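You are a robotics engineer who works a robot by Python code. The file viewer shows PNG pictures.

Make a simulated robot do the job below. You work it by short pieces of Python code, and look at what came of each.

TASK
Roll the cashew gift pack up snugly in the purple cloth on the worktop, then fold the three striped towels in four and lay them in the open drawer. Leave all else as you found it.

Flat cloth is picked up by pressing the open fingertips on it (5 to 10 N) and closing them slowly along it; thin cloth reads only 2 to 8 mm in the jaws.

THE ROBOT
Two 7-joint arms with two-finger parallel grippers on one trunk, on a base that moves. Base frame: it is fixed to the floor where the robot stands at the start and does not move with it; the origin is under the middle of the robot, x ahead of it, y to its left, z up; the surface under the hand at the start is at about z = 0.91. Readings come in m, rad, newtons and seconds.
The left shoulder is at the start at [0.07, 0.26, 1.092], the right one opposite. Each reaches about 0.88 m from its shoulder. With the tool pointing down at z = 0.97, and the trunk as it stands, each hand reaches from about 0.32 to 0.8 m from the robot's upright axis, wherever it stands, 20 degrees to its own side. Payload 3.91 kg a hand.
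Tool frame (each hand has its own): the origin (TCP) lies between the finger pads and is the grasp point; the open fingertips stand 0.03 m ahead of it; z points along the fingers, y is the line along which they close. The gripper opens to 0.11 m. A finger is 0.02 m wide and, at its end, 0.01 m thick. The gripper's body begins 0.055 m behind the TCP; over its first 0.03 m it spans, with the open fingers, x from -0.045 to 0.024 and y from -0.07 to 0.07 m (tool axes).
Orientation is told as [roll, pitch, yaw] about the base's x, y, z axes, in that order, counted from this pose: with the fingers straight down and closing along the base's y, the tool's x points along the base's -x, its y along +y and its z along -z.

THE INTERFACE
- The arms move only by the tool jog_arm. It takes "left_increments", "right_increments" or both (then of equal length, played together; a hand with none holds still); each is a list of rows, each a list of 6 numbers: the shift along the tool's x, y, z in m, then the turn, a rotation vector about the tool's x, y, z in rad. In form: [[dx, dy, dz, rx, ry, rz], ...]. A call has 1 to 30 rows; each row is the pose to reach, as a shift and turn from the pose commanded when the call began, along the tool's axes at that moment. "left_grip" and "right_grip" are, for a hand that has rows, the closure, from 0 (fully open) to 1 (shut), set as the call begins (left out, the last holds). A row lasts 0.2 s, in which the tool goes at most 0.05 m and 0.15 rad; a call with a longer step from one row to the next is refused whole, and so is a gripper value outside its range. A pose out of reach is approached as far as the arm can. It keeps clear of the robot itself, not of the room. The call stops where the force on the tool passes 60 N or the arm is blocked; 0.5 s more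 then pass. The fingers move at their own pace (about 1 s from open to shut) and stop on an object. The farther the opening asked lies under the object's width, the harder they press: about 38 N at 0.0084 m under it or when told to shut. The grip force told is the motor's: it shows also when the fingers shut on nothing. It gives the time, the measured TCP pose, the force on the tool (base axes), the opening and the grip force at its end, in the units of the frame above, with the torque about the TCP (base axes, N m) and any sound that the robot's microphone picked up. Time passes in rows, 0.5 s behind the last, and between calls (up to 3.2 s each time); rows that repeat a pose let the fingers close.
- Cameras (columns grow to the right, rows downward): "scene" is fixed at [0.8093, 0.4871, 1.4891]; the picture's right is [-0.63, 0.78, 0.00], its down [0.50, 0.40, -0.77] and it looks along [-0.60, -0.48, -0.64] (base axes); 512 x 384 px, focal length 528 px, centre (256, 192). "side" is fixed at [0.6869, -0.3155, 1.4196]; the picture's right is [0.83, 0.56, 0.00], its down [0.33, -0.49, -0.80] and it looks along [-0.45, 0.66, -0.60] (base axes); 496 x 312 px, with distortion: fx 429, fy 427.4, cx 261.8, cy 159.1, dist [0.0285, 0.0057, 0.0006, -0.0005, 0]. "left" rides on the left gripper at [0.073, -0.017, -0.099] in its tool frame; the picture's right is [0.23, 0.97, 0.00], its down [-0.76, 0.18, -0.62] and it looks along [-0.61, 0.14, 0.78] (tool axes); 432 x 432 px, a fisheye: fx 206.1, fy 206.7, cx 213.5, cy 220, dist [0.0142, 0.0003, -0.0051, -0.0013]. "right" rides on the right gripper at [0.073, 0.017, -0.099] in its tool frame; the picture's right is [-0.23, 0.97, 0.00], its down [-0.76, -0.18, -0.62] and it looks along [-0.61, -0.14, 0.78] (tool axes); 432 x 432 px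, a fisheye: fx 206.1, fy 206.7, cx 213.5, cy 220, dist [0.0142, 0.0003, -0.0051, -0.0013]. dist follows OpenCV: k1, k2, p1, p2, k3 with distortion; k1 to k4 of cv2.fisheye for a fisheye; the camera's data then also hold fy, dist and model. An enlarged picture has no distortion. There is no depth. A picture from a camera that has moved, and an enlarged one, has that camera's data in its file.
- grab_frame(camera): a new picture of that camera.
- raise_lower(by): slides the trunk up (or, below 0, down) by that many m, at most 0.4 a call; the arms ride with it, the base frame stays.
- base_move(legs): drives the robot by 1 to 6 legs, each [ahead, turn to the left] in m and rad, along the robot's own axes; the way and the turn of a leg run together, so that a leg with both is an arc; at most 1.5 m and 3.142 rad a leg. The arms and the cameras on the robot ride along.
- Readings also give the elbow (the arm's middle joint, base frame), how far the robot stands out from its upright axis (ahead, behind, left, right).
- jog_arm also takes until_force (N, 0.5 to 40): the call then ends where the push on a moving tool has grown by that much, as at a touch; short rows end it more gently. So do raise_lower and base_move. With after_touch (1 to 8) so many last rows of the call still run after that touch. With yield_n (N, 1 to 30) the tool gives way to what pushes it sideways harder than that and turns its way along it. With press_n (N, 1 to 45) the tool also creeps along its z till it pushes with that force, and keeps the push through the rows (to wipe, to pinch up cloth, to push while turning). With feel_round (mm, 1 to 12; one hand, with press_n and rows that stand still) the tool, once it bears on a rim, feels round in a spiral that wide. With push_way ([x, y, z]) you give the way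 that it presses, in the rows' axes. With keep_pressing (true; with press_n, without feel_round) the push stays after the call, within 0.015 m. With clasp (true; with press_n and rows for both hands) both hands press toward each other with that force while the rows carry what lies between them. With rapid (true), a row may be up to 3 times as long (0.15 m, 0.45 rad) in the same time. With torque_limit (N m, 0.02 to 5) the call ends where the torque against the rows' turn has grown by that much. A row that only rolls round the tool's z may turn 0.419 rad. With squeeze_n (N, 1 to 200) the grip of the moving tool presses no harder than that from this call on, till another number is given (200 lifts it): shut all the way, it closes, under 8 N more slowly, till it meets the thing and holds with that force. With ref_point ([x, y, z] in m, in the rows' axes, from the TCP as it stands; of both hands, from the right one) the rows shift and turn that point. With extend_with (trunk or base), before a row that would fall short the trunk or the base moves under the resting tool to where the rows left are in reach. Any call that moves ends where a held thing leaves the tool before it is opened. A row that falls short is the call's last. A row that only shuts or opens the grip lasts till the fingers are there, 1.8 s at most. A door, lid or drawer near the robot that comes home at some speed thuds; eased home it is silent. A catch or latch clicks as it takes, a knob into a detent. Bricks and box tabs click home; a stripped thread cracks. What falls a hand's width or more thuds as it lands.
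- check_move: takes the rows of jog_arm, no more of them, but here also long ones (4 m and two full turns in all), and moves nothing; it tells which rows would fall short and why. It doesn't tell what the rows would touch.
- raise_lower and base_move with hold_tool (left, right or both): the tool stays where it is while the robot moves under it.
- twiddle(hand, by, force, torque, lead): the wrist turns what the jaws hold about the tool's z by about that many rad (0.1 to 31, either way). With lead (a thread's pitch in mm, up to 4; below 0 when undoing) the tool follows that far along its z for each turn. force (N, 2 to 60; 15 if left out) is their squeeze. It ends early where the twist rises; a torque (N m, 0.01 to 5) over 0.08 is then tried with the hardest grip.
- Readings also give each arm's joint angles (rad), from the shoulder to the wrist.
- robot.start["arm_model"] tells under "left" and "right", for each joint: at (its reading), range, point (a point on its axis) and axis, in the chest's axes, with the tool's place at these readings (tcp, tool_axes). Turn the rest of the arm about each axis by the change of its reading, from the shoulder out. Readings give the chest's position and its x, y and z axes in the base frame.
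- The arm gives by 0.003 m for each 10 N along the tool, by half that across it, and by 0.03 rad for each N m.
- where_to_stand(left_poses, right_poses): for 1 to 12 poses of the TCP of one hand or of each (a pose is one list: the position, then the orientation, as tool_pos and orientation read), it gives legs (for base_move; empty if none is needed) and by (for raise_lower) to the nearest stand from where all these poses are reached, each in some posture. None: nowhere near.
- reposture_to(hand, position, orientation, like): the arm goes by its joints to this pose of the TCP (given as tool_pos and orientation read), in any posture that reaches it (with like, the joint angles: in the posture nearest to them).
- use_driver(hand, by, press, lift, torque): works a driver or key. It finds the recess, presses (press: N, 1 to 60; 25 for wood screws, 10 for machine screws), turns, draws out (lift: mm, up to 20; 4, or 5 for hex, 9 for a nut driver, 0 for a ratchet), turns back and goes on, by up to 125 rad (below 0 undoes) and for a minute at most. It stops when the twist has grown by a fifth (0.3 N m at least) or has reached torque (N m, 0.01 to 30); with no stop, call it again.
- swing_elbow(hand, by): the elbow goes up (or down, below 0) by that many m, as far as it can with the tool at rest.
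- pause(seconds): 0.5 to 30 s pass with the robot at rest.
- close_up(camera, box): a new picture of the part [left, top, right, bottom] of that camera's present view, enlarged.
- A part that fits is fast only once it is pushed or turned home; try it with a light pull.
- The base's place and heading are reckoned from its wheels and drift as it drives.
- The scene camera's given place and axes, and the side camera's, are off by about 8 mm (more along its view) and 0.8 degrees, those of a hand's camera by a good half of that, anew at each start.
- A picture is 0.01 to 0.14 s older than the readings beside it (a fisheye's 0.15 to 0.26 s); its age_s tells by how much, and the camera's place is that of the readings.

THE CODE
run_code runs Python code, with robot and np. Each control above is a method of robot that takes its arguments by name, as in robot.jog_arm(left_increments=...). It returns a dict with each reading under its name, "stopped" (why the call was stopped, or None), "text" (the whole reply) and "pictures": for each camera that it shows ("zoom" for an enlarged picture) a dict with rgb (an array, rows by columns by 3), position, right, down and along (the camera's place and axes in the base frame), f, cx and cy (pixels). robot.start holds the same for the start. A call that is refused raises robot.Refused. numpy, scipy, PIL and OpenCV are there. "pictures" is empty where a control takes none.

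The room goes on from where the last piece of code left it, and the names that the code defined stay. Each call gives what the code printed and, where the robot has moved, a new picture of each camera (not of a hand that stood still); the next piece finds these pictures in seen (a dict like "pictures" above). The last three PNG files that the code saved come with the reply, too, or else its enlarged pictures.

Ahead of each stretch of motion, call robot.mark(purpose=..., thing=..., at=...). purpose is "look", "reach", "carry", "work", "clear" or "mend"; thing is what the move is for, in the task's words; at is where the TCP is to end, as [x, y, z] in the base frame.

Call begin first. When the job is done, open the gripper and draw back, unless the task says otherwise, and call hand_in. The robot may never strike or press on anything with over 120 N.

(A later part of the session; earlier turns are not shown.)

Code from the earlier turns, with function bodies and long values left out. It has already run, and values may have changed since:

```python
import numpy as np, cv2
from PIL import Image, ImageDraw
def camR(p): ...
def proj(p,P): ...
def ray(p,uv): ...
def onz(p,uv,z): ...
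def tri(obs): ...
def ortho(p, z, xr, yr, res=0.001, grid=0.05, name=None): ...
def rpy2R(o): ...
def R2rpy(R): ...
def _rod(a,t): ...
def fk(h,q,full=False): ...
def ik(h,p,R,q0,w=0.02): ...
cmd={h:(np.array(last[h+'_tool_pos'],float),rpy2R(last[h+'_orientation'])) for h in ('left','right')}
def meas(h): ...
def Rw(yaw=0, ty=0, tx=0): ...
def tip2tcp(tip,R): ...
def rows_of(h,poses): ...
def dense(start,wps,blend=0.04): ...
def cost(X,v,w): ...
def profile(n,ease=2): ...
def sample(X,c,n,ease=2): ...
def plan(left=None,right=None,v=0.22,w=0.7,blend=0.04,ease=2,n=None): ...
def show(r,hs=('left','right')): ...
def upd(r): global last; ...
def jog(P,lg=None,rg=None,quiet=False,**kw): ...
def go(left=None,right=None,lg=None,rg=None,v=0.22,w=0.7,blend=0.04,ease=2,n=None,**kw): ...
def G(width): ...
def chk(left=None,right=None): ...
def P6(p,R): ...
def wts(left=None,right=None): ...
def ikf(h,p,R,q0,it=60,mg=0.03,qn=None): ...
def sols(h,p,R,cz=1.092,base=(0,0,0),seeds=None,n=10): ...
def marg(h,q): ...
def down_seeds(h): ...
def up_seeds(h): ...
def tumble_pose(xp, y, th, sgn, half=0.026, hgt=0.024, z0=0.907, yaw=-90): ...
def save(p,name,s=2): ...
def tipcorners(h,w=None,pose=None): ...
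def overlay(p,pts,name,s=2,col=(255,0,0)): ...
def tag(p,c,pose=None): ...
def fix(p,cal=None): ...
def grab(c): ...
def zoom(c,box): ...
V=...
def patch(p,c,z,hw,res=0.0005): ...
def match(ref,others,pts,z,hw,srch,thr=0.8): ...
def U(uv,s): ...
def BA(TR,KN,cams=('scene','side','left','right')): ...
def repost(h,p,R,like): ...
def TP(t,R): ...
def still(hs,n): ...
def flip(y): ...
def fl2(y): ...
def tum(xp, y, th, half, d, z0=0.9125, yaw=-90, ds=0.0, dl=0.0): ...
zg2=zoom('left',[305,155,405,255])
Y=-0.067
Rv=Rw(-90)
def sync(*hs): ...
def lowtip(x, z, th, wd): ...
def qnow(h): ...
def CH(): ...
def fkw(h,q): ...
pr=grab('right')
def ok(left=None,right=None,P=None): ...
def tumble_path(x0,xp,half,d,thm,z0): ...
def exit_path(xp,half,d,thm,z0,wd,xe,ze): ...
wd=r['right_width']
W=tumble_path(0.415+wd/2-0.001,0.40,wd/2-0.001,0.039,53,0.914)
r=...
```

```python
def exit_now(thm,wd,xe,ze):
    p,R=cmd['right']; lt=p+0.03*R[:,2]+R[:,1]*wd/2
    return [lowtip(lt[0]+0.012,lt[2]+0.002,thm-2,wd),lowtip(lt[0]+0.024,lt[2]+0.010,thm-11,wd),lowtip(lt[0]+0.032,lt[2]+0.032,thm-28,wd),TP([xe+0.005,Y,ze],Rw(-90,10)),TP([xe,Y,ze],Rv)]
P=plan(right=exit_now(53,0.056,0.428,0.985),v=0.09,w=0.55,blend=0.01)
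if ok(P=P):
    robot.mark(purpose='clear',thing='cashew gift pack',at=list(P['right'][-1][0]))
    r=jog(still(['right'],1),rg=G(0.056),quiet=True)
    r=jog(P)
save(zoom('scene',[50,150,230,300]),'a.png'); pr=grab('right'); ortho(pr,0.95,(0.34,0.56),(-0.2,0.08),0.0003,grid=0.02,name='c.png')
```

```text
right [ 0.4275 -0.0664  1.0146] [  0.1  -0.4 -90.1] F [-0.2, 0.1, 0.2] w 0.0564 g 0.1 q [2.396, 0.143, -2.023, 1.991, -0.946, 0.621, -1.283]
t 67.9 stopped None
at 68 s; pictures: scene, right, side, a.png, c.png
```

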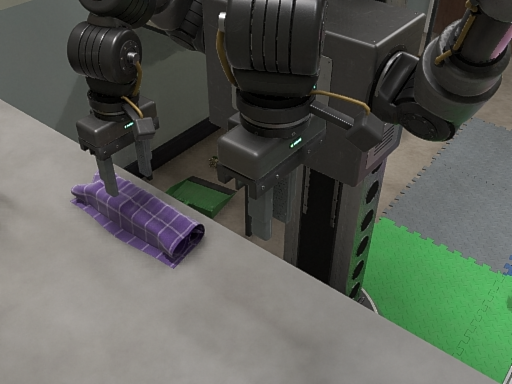

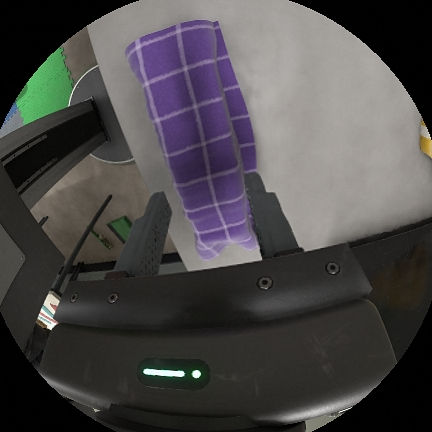

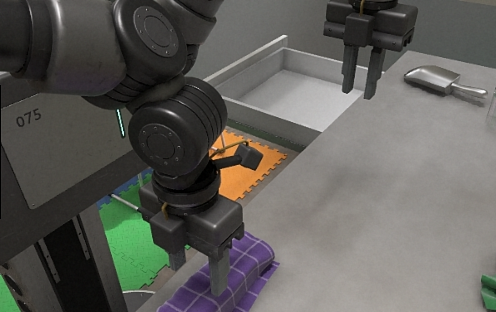

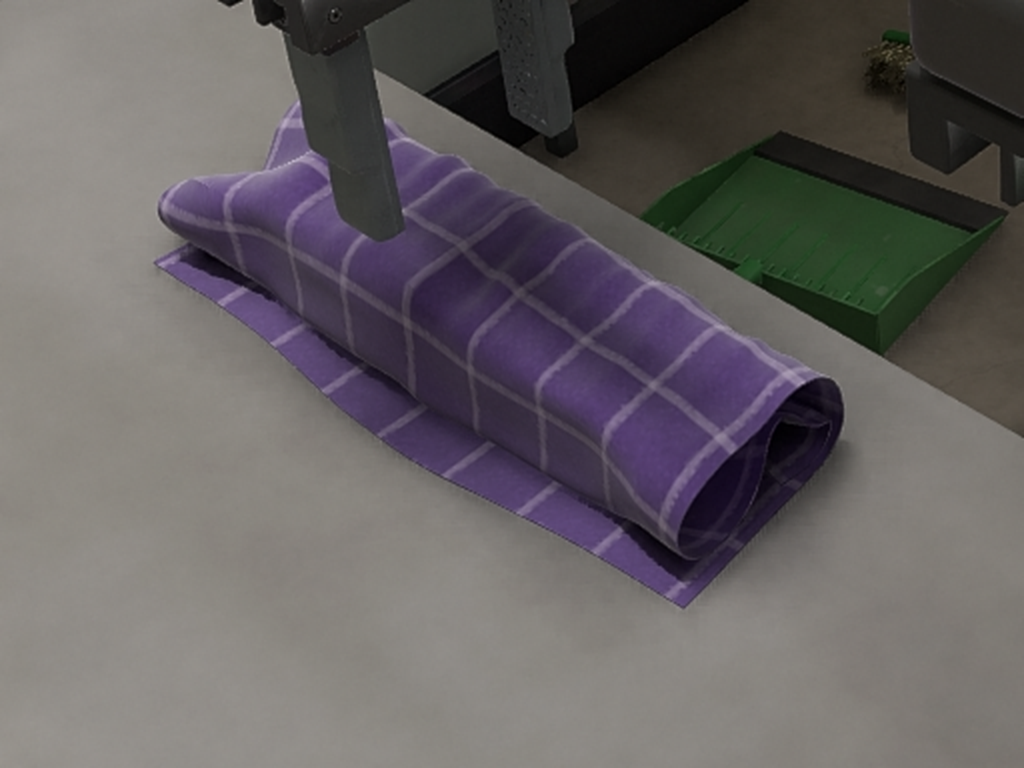

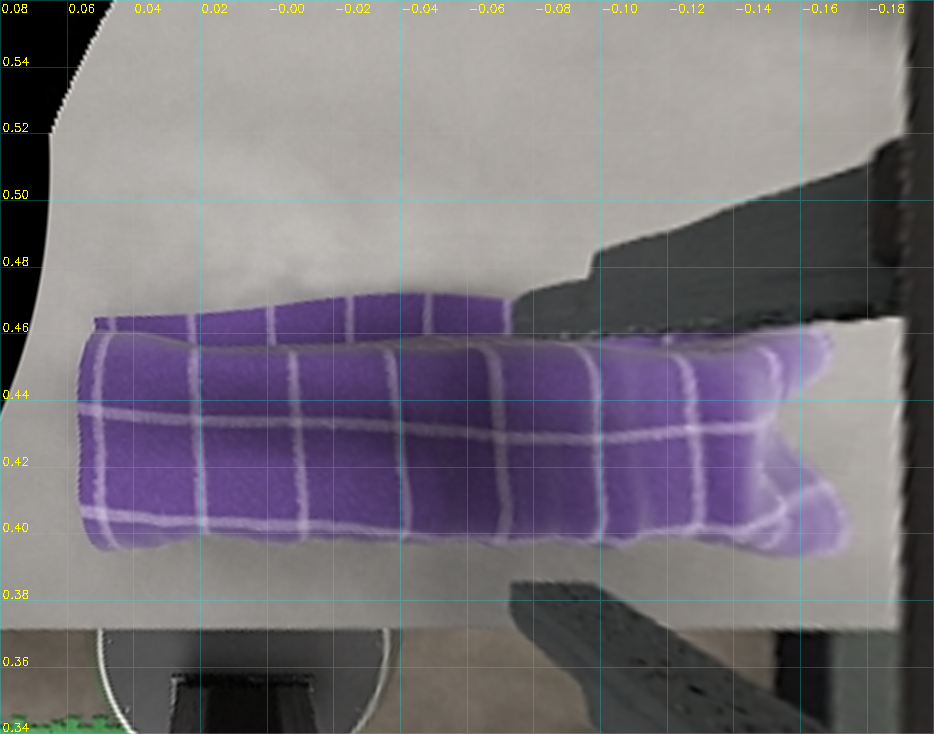

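```python
sync()
def exit3(pose,thm,wd,xe,ze):
    p,R=pose; lt=p+0.03*R[:,2]+R[:,1]*(wd-0.005)/2
    return [lowtip(lt[0]+0.003,lt[2]-0.001,thm,wd),lowtip(lt[0]+0.013,lt[2]+0.0,thm-4,wd),lowtip(lt[0]+0.021,lt[2]+0.007,thm-12,wd),lowtip(lt[0]+0.028,lt[2]+0.04,thm-32,wd),TP([xe+0.004,Y,ze],Rw(-90,10)),TP([xe,Y,ze],Rv)]
for xp in (0.38,0.385,0.39,0.395):
  for thm in (62,65):
    T=tumble_path(0.455,xp,0.026,0.026,thm,0.9135)
    A=[TP([0.4285,Y,0.9395],Rv)]+T+exit3(T[-1],thm,0.06,xp+0.02,0.985)
    print(xp,thm,ok(P=plan(right=A,v=0.1,w=0.5,blend=0.004)))
```

```text
0.38 62 True
0.38 65 True
0.385 62 True
0.385 65 True
0.39 62 True
0.39 65 True
0.395 62 True
0.395 65 True
at 68 s; pictures: scene, side
```

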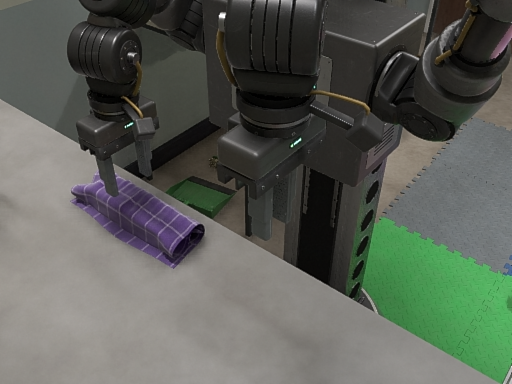

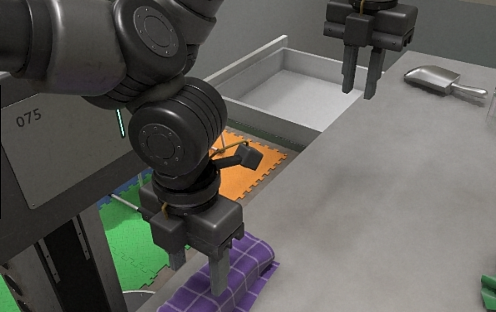

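```python
robot.mark(purpose='reach',thing='cashew gift pack',at=[0.4285,Y,0.9695])
r=go(right=[TP([0.4285,Y,0.9395],Rv)],rg=G(0.076),v=0.1,ease=1,quiet=True)
r=jog(still(['right'],1),rg=1,squeeze_n=12)
if r['right_grip_force']<6: r=jog(still(['right'],1))
wd=r['right_width']; sync()
T=tumble_path(0.4285+wd/2-0.001,0.392,wd/2-0.001,0.026,64,0.9135)
if 0.048<wd<0.06 and ok(right=T):
    robot.mark(purpose='work',thing='cashew gift pack',at=list(T[-1][0]))
    r=go(right=T,v=0.08,w=0.45,blend=0.01)
save(zoom('scene',[50,150,230,300]),'a.png')
P=plan(right=exit3(cmd['right'],64,0.06,0.412,0.985),v=0.09,w=0.5,blend=0.004); print(ok(P=P))
```

```text
right [ 0.4287 -0.0667  0.9693] [  0.   -0.4 -90.1] F [-0.6, -0.1, 0.4] w 0.0525 g 10.8 q [2.304, 0.129, -2.047, 2.028, -0.93, 0.501, -1.257]
t 71.3 stopped None
right [ 0.4312 -0.0674  0.9597] [-63.8  -0.4 -90. ] F [0.6, -0.3, -1.1] w 0.0525 g 10.3 q [2.044, -0.129, -2.56, 1.356, -0.625, 1.766, -1.599]
t 74.8 stopped None
True
at 75 s; pictures: scene, right, side, a.png
```

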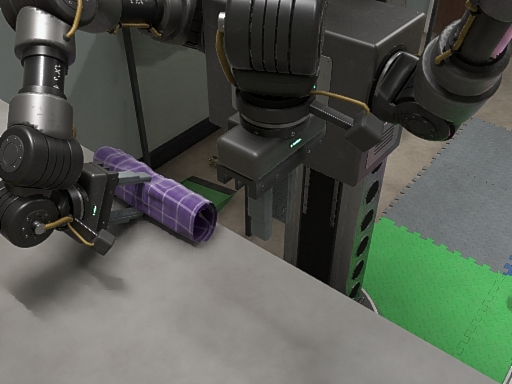

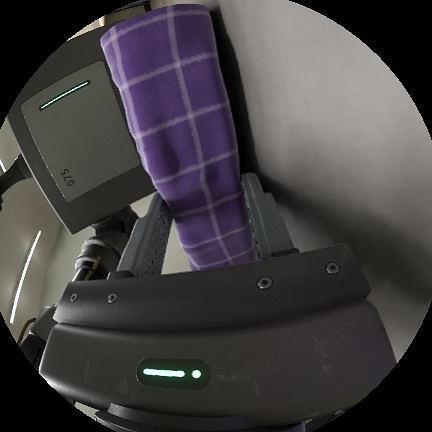

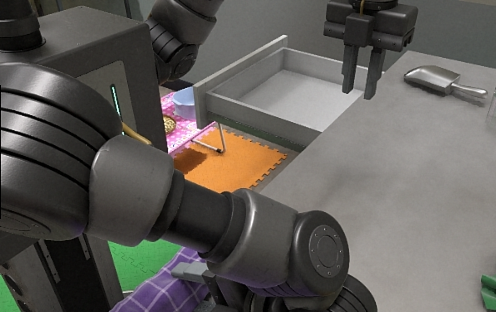

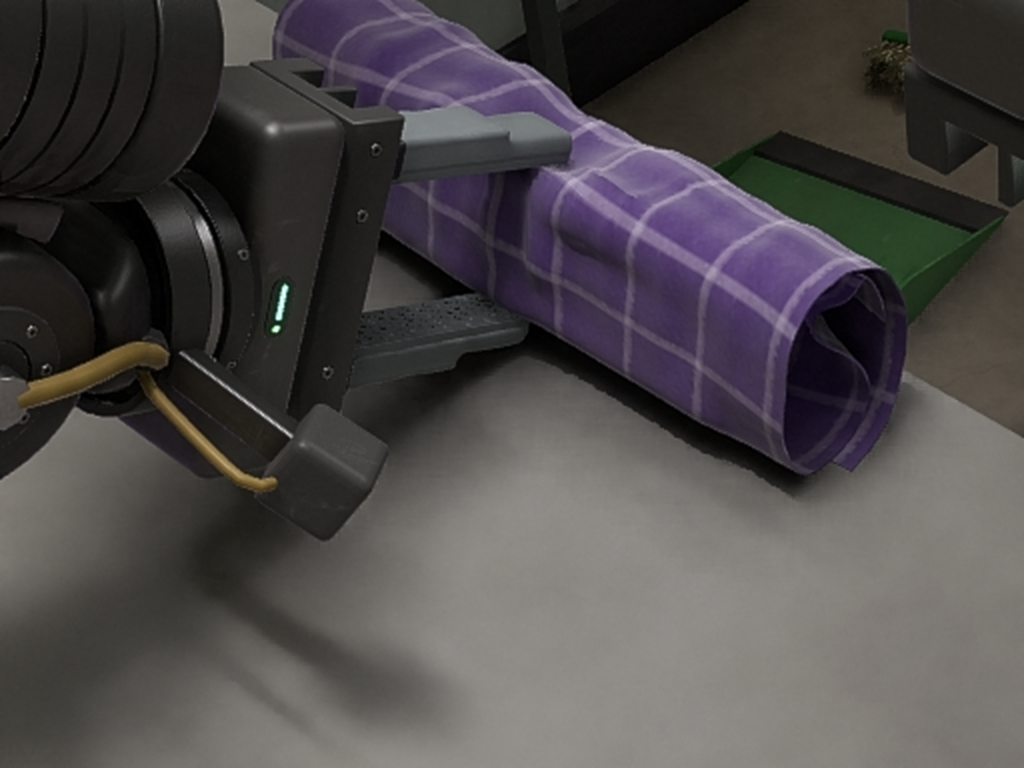

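```python
robot.mark(purpose='clear',thing='cashew gift pack',at=list(P['right'][-1][0]))
r=jog(still(['right'],1),rg=G(0.059))
r=jog(P)
save(zoom('scene',[50,150,230,300]),'a.png'); pr=grab('right'); ortho(pr,0.965,(0.34,0.56),(-0.2,0.08),0.0003,grid=0.02,name='c.png')
```

```text
right [ 0.4314 -0.0672  0.9596] [-63.7  -0.5 -90. ] F [0.7, -0.3, -0.3] w 0.0587 g 0.0 q [2.044, -0.131, -2.562, 1.354, -0.627, 1.766, -1.599]
t 75.3 stopped None
right [ 0.4118 -0.0666  1.0146] [  0.   -0.4 -90.2] F [0.1, 0.2, 0.0] w 0.0585 g 0.0 q [2.527, 0.089, -2.182, 2.056, -0.7, 0.639, -1.189]
t 78.4 stopped None
at 78 s; pictures: scene, right, side, a.png, c.png
```

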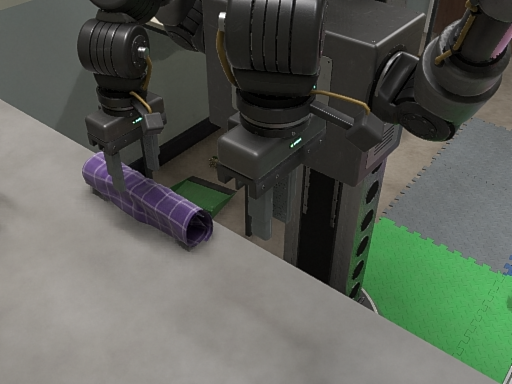

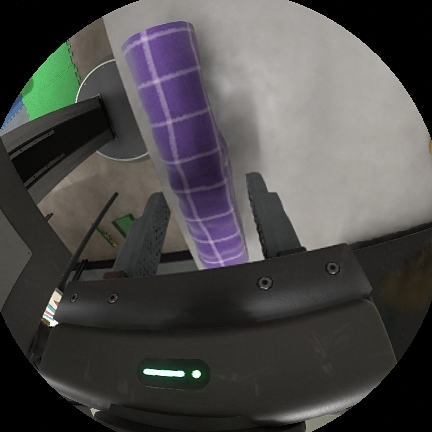

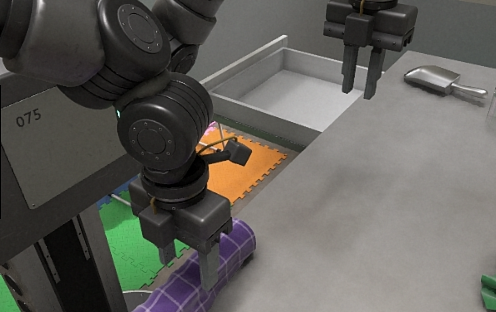

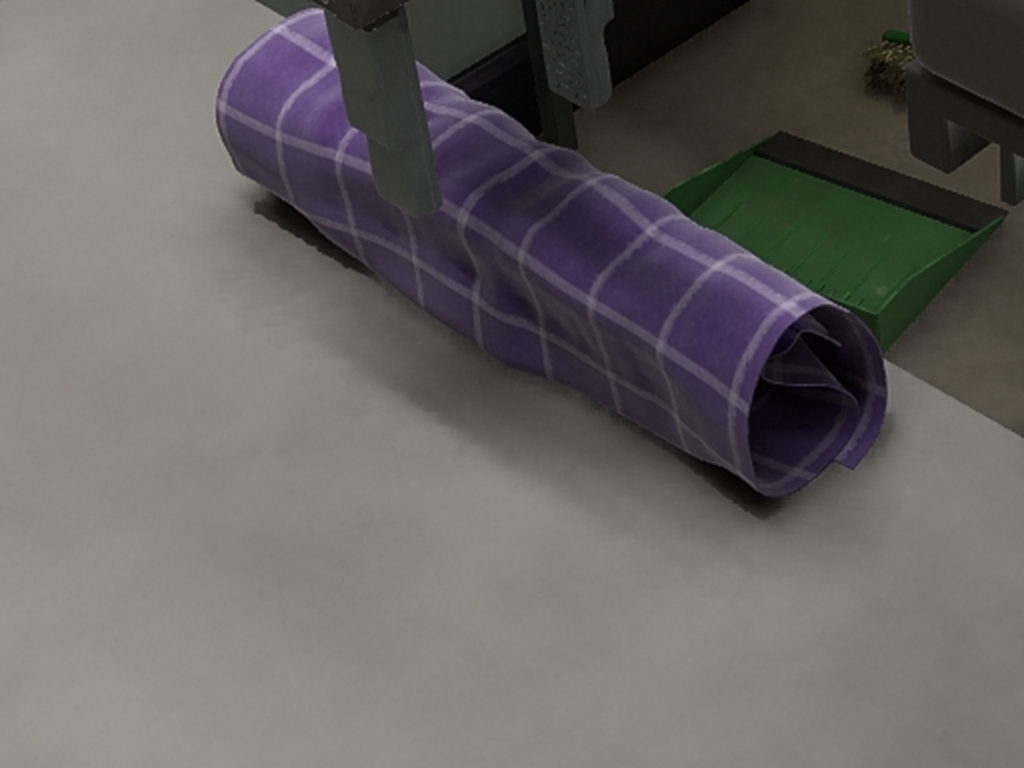

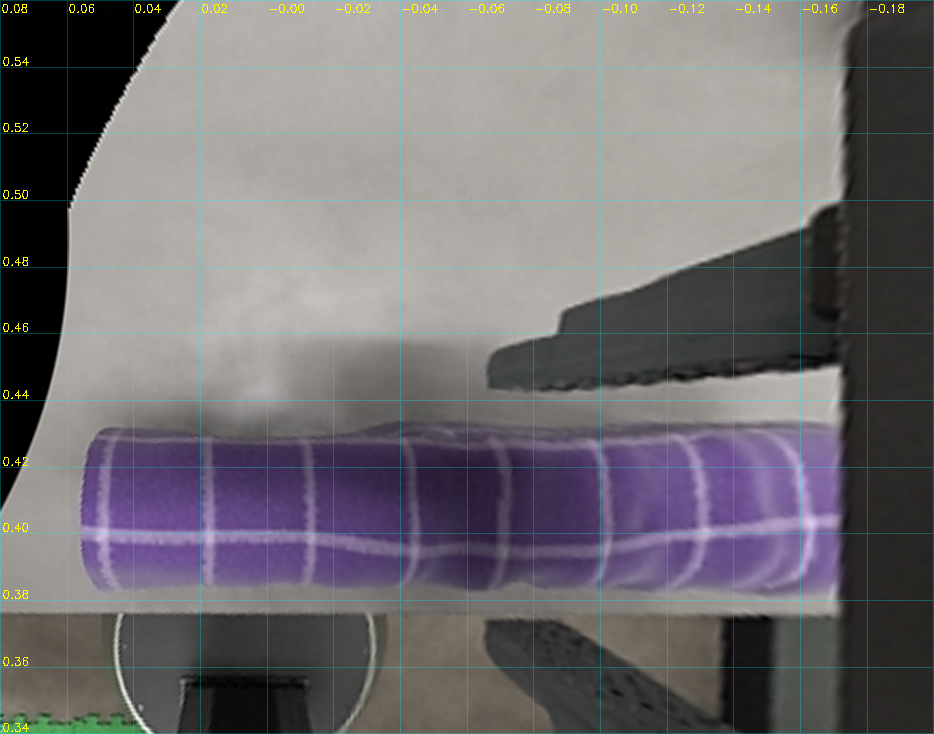

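```python
sync()
Wd=[TP([0.409,Y,0.94],Rv)]
W2=[TP([0.409,Y-0.02,0.9405],Rv),TP([0.415,-0.28,0.9405],Rv),TP([0.415,-0.285,0.9398],Rv)]
if ok(right=Wd+W2+[TP([0.415,-0.285,1.03],Rv)]):
    robot.mark(purpose='reach',thing='rolled gift pack',at=list(Wd[-1][0]))
    r=go(right=Wd,rg=G(0.064),v=0.1,ease=1,quiet=True)
    r=jog(still(['right'],1),rg=1,squeeze_n=10)
    if r['right_grip_force']<5: r=jog(still(['right'],1))
    robot.mark(purpose='carry',thing='rolled gift pack',at=list(W2[-1][0]))
    r=go(right=W2,v=0.12,blend=0.01)
save(zoom('scene',[0,90,200,240]),'a.png')
```

```text
right [ 0.4091 -0.0668  0.97  ] [ -0.1  -0.4 -90.1] F [-0.8, -0.2, 1.3] w 0.0399 g 7.4 q [2.436, 0.068, -2.196, 2.101, -0.695, 0.51, -1.159]
t 81.9 stopped None
right [ 0.4153 -0.2847  0.9705] [  0.   -0.3 -90.1] F [-0.8, 1.2, 2.8] w 0.0393 g 10.4 q [2.395, 0.693, -2.201, 2.262, -1.148, 0.433, -1.677]
t 84.8 stopped None
at 85 s; pictures: scene, right, side, a.png
```

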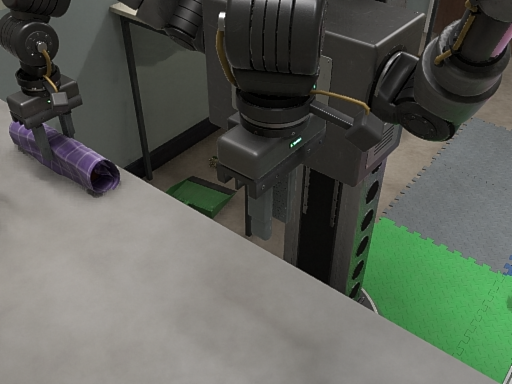

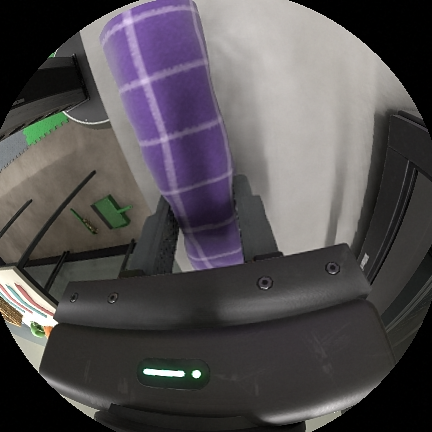

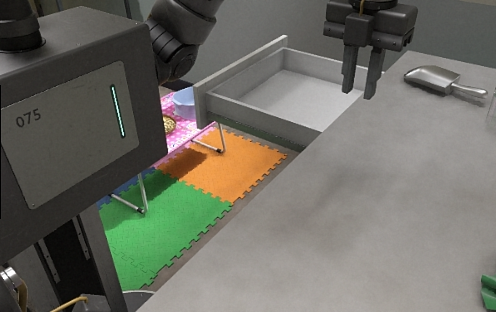

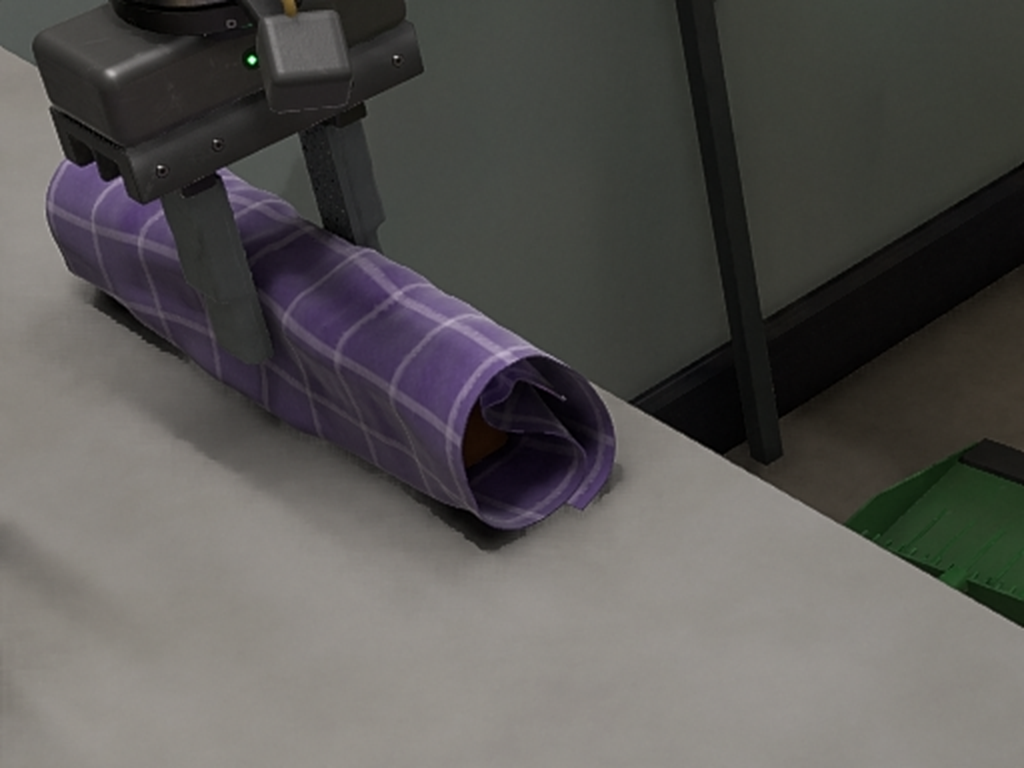

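```python
robot.mark(purpose='clear',thing='rolled gift pack',at=[0.43,-0.16,1.09])
r=jog(still(['right'],1),rg=G(0.06),squeeze_n=200,quiet=True)
sync()
W=[TP([0.415,-0.285,1.02],Rv),TP([0.43,-0.16,1.06],Rv)]
if ok(right=W): r=go(right=W)
zd1=zoom('side',[185,25,385,160]); save(zd1,'a.png')
save(zoom('scene',[0,90,200,240]),'b.png')
im=V['pr']['rgb'][195:325,0:110]; Image.fromarray(im).resize((880,1040),Image.LANCZOS).save('c.png')
```

```text
right [ 0.4306 -0.1592  1.0901] [  0.   -0.3 -90.2] F [-0.3, 0.0, -0.1] w 0.0602 g 0.0 q [2.52, 0.374, -2.004, 1.99, -1.168, 0.777, -1.559]
t 87.2 stopped None
at 87 s; pictures: scene, right, side, a.png, b.png, c.png
```

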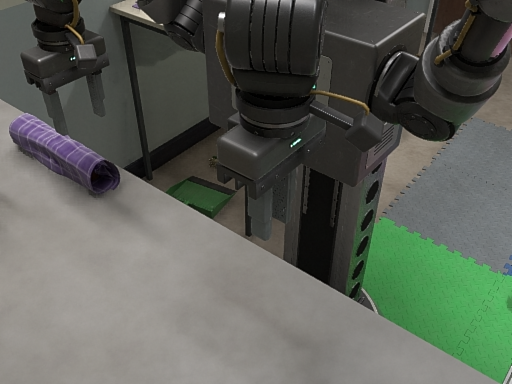

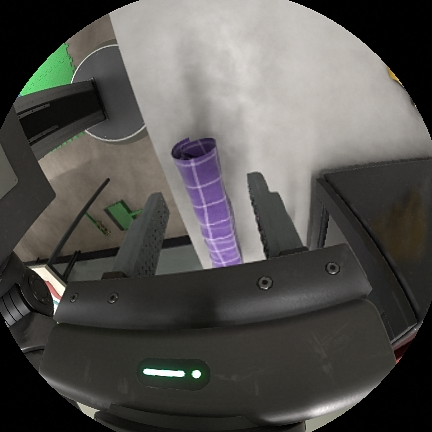

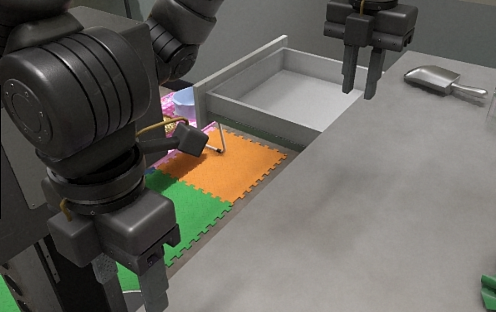

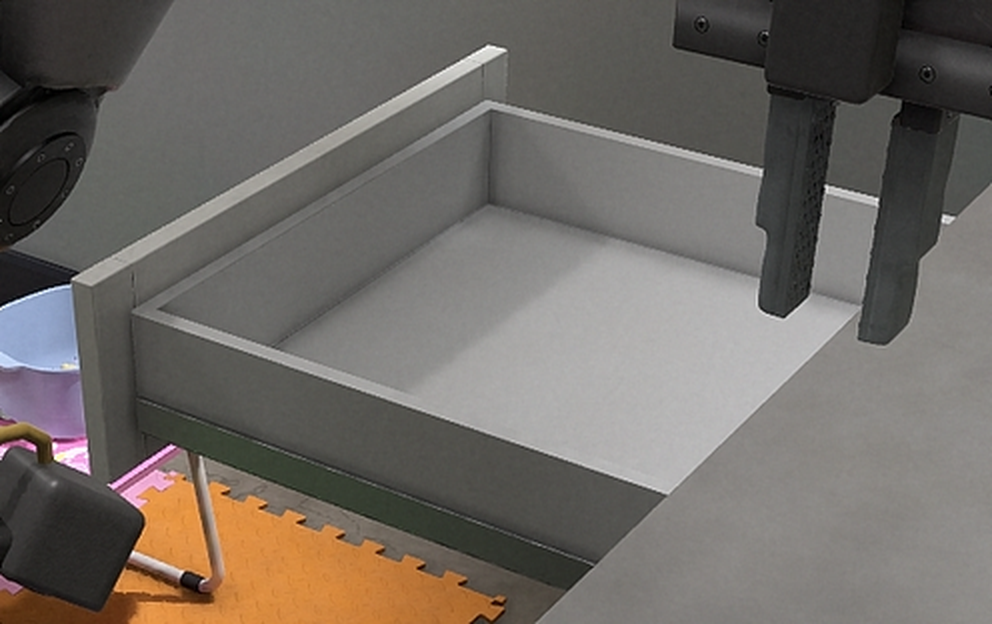

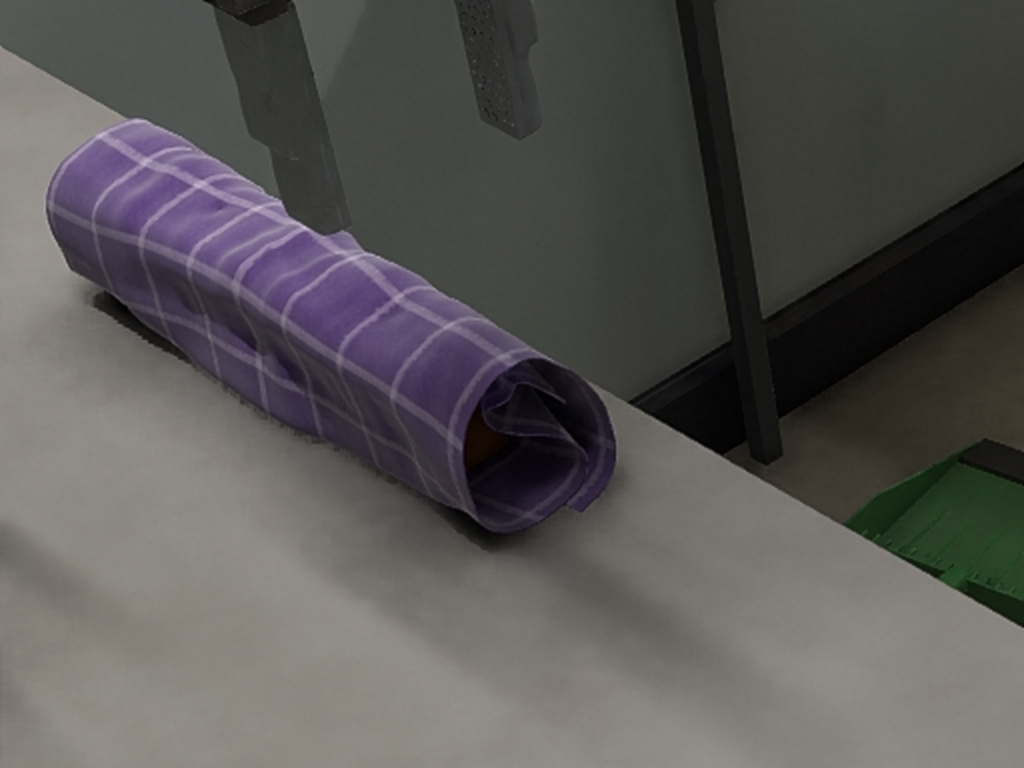

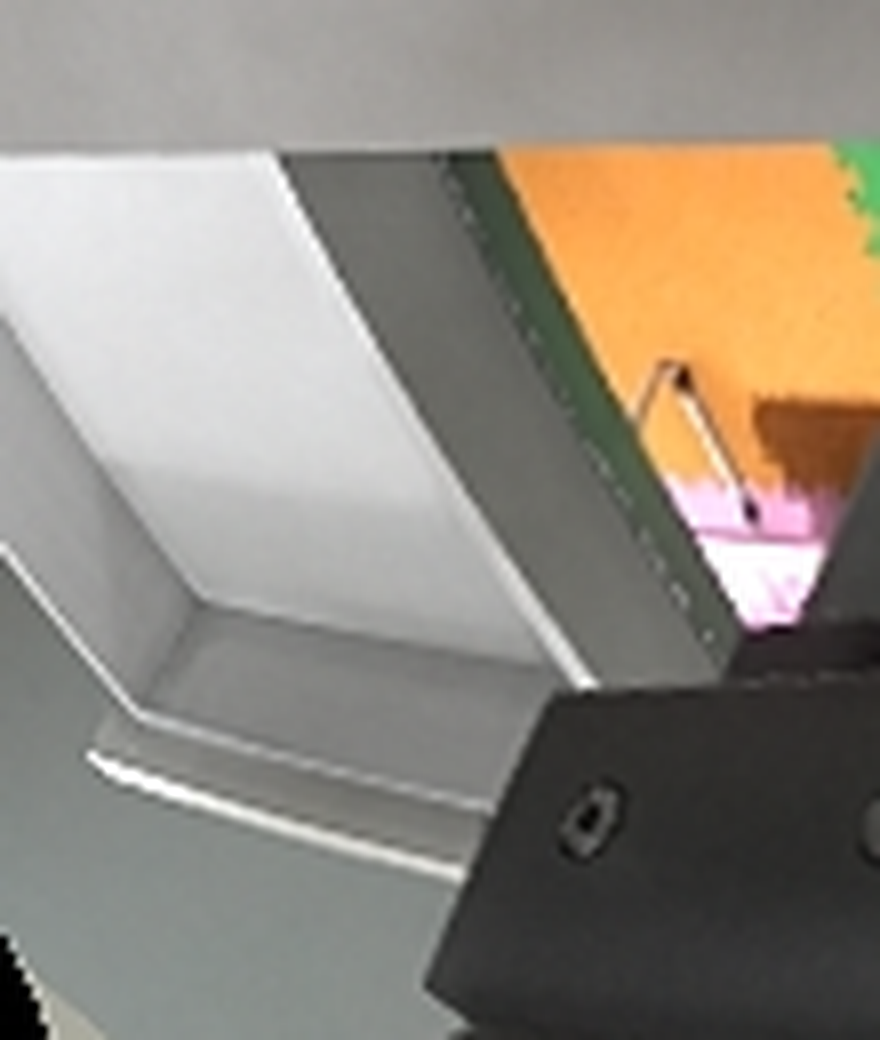

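```python
pr=fix(V['pr'])
def C(uv): return U(uv,8)+[0,195]
for a,b in (((490,204),(203,603)),((492,110),(145,707)),((507,49),(90,755))):
    print(tri([(zd1,U(a,2)),(pr,C(b))]))
for z in (0.80,0.82,0.84): print(z,onz(zd1,U((160,309),2),z),onz(zd1,U((492,110),2),z),onz(zd1,U((668,490),2),z), onz(fix(V['l0']),U((770,75),1064/432),z))
pl=grab('left')
ortho(pl,0.93,(0.62,1.02),(-0.15,0.62),0.0007,grid=0.05,name='a.png')
```

```text
(array([-0.0745,  0.9594,  0.7525]), array([0.0038, 0.0038]))
(array([-0.0837,  0.9712,  0.8243]), array([0.0032, 0.0032]))
(array([-0.0925,  1.0077,  0.8609]), array([0.0048, 0.0048]))
0.8 [-0.1113  0.5922  0.8   ] [-0.115   1.0179  0.8   ] [0.2733 0.5886 0.8   ] [0.2661 0.5254 0.8   ]
0.82 [-0.0855  0.5631  0.82  ] [-0.0891  0.9749  0.82  ] [0.2865 0.5596 0.82  ] [0.274 0.518 0.82 ]
0.84 [-0.0598  0.5339  0.84  ] [-0.0633  0.9319  0.84  ] [0.2998 0.5305 0.84  ] [0.2818 0.5105 0.84  ]
at 87 s; pictures: a.png
```

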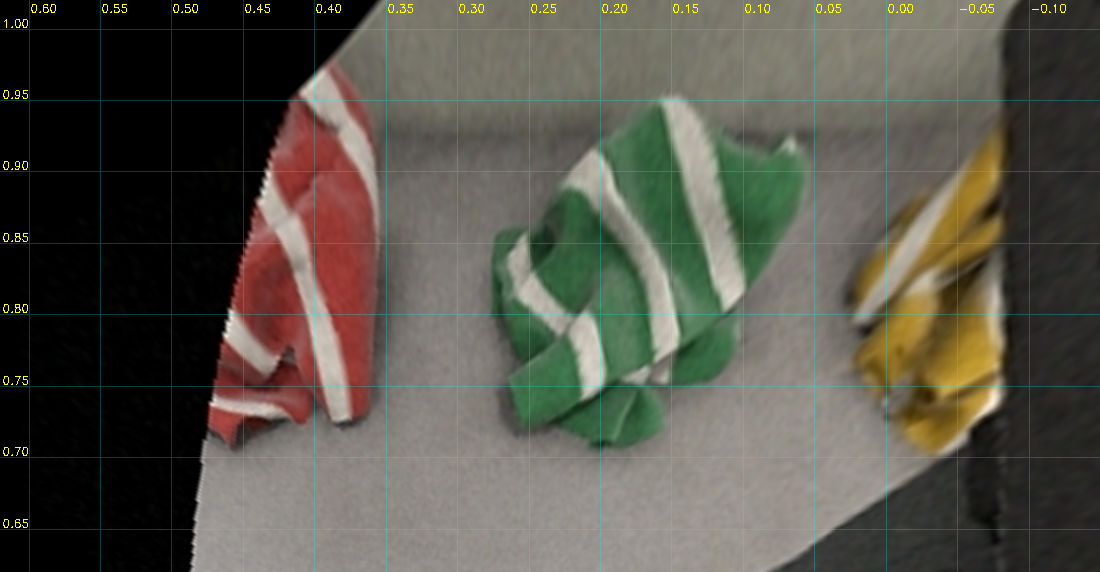

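```python
import warnings; warnings.filterwarnings('ignore')
tests=[('left',[0.73,0.25,0.92],Rw(-90,-20)),('left',[0.72,0.46,0.92],Rw(-90,-25)),('right',[0.73,0.0,0.92],Rw(-90,-25)),
('left',[0.5,0.15,1.35],Rw(-90,0)),('left',[0.55,0.15,1.35],Rw(-90,-30)),('left',[0.5,0.12,1.35],Rw(-90,0,-45)),('right',[0.5,0.08,1.06],Rw(-90,0,45)),('right',[0.5,0.08,1.06],Rw(-90,0,75)),('right',[0.5,0.08,1.06],Rw(90,0,75)),
('left',[0.5,0.02,1.06],Rw(-90,0,-75)),
('left',[0.38,0.22,1.25],Rw(-90)),('right',[0.38,-0.08,1.25],Rw(-90)),('left',[0.66,0.22,0.96],Rw(-90,-10)),('right',[0.66,-0.08,0.96],Rw(-90,-10)),('left',[0.39,0.22,0.92],Rw(-90,-30)),('right',[0.39,-0.08,0.92],Rw(-90,-30)),
('left',[0.2,0.65,0.77],Rw(-90)),('left',[0.05,0.85,0.77],Rw(-90,0,20))]
for h,t,R in tests:
    s=''
    for cz in (1.15,1.22,1.29,1.36):
        S=sols(h,tip2tcp(t,R),R,cz,seeds=up_seeds(h)[::1])
        if S: q=max(S,key=lambda q:marg(h,q)); s+=' | %.2f'%marg(h,q)+(str(q.round(1)) if cz==1.29 else '')
        else: s+=' | --'
    print(h,t,R[:,2].round(2),s)
```

```text
left [0.73, 0.25, 0.92] [ 0.34  0.   -0.94]  | 0.38 | 0.44 | 0.53[ 1.6  0.3 -2.   1.  -0.9 -0.   0.8] | 0.59
left [0.72, 0.46, 0.92] [ 0.42  0.   -0.91]  | 0.43 | 0.56 | 0.64[ 1.5  0.7 -1.9  1.  -0.8  0.   0.4] | 0.70
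right [0.73, 0.0, 0.92] [ 0.42  0.   -0.91]  | 0.21 | 0.21 | 0.17[ 1.4 -0.2 -1.8  0.5 -1.1 -0.2 -2.4] | 0.21
left [0.5, 0.15, 1.35] [ 0.  0. -1.]  | -- | -- | 0.15[ 2.6  0.1 -2.2  1.5 -1.3  1.1  1.1] | 0.24
left [0.55, 0.15, 1.35] [ 0.5   0.   -0.87]  | 0.16 | 0.23 | 0.32[ 2.6  0.3 -2.1  1.8 -1.1  0.4  1.5] | 0.39
left [0.5, 0.12, 1.35] [ 0.   -0.71 -0.71]  | 0.44 | 0.55 | 0.65[ 2.3  0.7 -1.8  1.8 -0.8  0.8  1.6] | 0.73
right [0.5, 0.08, 1.06] [ 0.    0.71 -0.71]  | 0.74 | 0.73 | 0.73[ 1.6  0.3 -1.6  1.8 -0.7  0.1 -1.7] | 0.73
right [0.5, 0.08, 1.06] [ 0.    0.97 -0.26]  | 0.94 | 0.93 | 0.91[ 1.2  0.5 -1.6  1.8 -0.2  0.2 -2. ] | 0.88
right [0.5, 0.08, 1.06] [ 0.    0.97 -0.26]  | 0.94 | 0.93 | 0.91[ 1.3  0.5 -1.6  1.8 -0.2  0.2  1.2] | 0.88
left [0.5, 0.02, 1.06] [ 0.   -0.97 -0.26]  | 1.00 | 1.00 | 1.06[ 1.1  0.7 -1.4  1.9 -0.4  0.3  1.1] | 1.10
left [0.38, 0.22, 1.25] [ 0.  0. -1.]  | 0.06 | 0.18 | 0.30[ 2.7  0.5 -2.1  2.2 -1.1  0.8  1.6] | 0.42
right [0.38, -0.08, 1.25] [ 0.  0. -1.]  | 0.11 | 0.24 | 0.37[ 2.6  0.2 -2.   2.1 -0.9  0.8 -1.2] | 0.50
left [0.66, 0.22, 0.96] [ 0.17  0.   -0.98]  | 0.30 | 0.39 | 0.38[ 1.8  0.3 -2.2  1.3 -1.   0.2  1. ] | 0.43
right [0.66, -0.08, 0.96] [ 0.17  0.   -0.98]  | 0.30 | 0.37 | 0.40[ 1.7  0.  -2.2  1.1 -1.   0.2 -2. ] | 0.39
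left [0.39, 0.22, 0.92] [ 0.5   0.   -0.87]  | -- | -- | -- | 0.07
right [0.39, -0.08, 0.92] [ 0.5   0.   -0.87]  | -- | 0.11 | 0.07[ 1.7 -0.3 -2.3  2.4 -1.4 -0.7 -0.4] | 0.09
left [0.2, 0.65, 0.77] [ 0.  0. -1.]  | 0.31 | 0.69 | 0.91[ 0.6  1.6 -1.7  1.7 -0.5 -0.1  0. ] | 1.03
left [0.05, 0.85, 0.77] [-0.    0.34 -0.94]  | 0.46 | 0.38 | 0.21[ 2.3  2.2 -2.4  1.1 -0.9 -0.4 -1.1] | 0.18
at 87 s; pictures: none, as the robot has not moved
```

```python
def lift(by,**kw):
    r=robot.raise_lower(by=float(by),**kw); upd(r)
    for h in cmd: cmd[h]=meas(h)
    show(r); return r
robot.mark(purpose='reach',thing='green striped towel',at=[0.48,0.25,1.347])
r=lift(0.2)
zg3=zoom('left',[275,130,360,215]); save(zg3,'a.png')
```

```text
left [0.4801 0.2506 1.3463] [ -0.1  -0.1 -89.9] F [0.2, -0.2, 0.1] w 0.0238 g 0.0 q [2.669, 0.384, -2.332, 1.717, -1.236, 0.939, 1.096]
right [ 0.4303 -0.1597  1.2893] [  0.   -0.3 -90.1] F [-0.3, -0.1, 0.0] w 0.0602 g 0.0 q [2.522, 0.375, -2.007, 1.995, -1.161, 0.777, -1.557]
t 90.2 stopped None
at 90 s; pictures: scene, right, left, side, a.png
```

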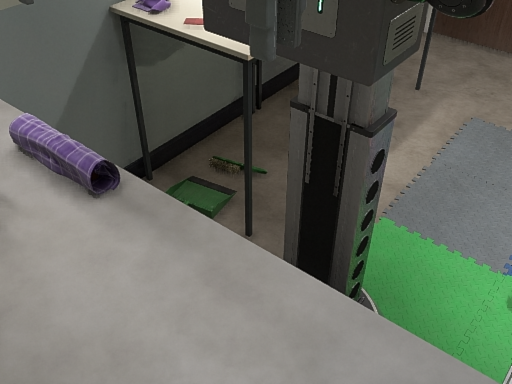

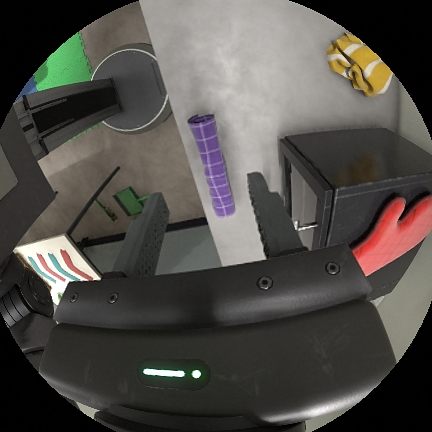

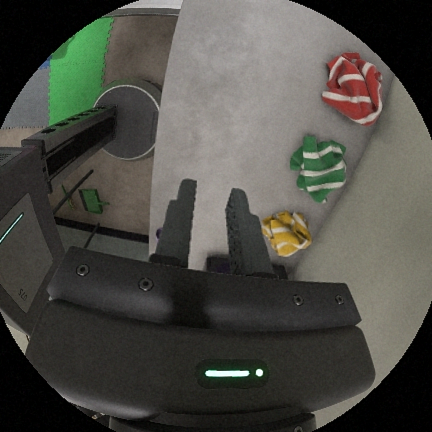

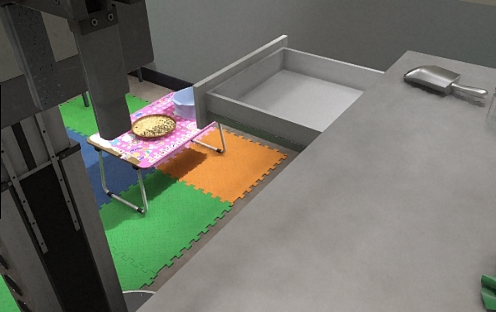

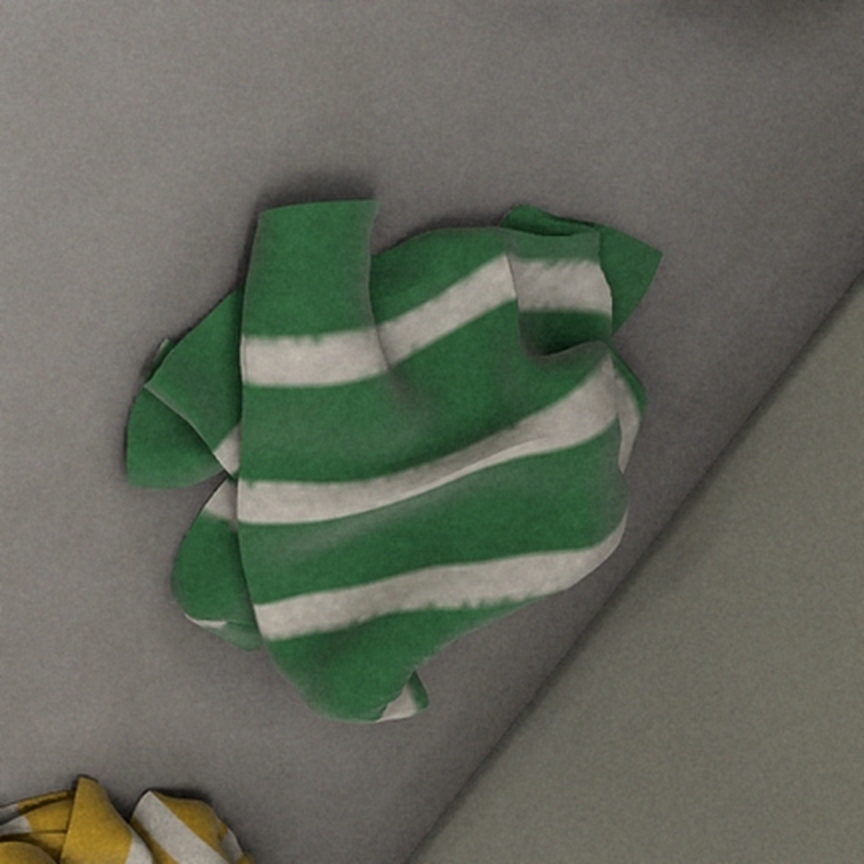

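```python
for n,a,b in (('corner',(235,257),(259,213)),('fold',(358,250),(377,201)),('s1a',(212,374),(243,337)),('s1b',(210,416),(241,384)),('s1c',(346,372),(375,324)),('s2a',(188,497),(239,481)),('s3a',(190,594),(253,605)),('c2',(615,290),(662,253)),('c3',(105,405),(146,386)),('c4',(79,485),(128,483))):
    X,e=tri([(zg2,U(a,2)),(zg3,U(b,2))]); print(n,X,e[0].round(4))
zr3=zoom('left',[315,45,395,130]); zy3=zoom('right',[320,25,400,105]); zy3l=zoom('left',[255,200,320,265]); save(zr3,'a.png'); save(zy3,'b.png'); save(zy3l,'c.png')
```

```text
corner [0.7341 0.249  0.9117] 0.0015
fold [0.768  0.2628 0.9198] 0.0014
s1a [0.7428 0.2112 0.9276] 0.0014
s1b [0.7475 0.1974 0.9343] 0.0018
s1c [0.7797 0.2276 0.9389] 0.0005
s2a [0.7693 0.16   0.9289] 0.0008
s3a [0.8027 0.1128 0.9302] 0.0016
c2 [0.8899 0.2679 0.9041] 0.0012
c3 [0.7269 0.1815 0.9077] 0.0018
c4 [0.7387 0.1432 0.9081] 0.0019
at 90 s; pictures: a.png, b.png, c.png
```

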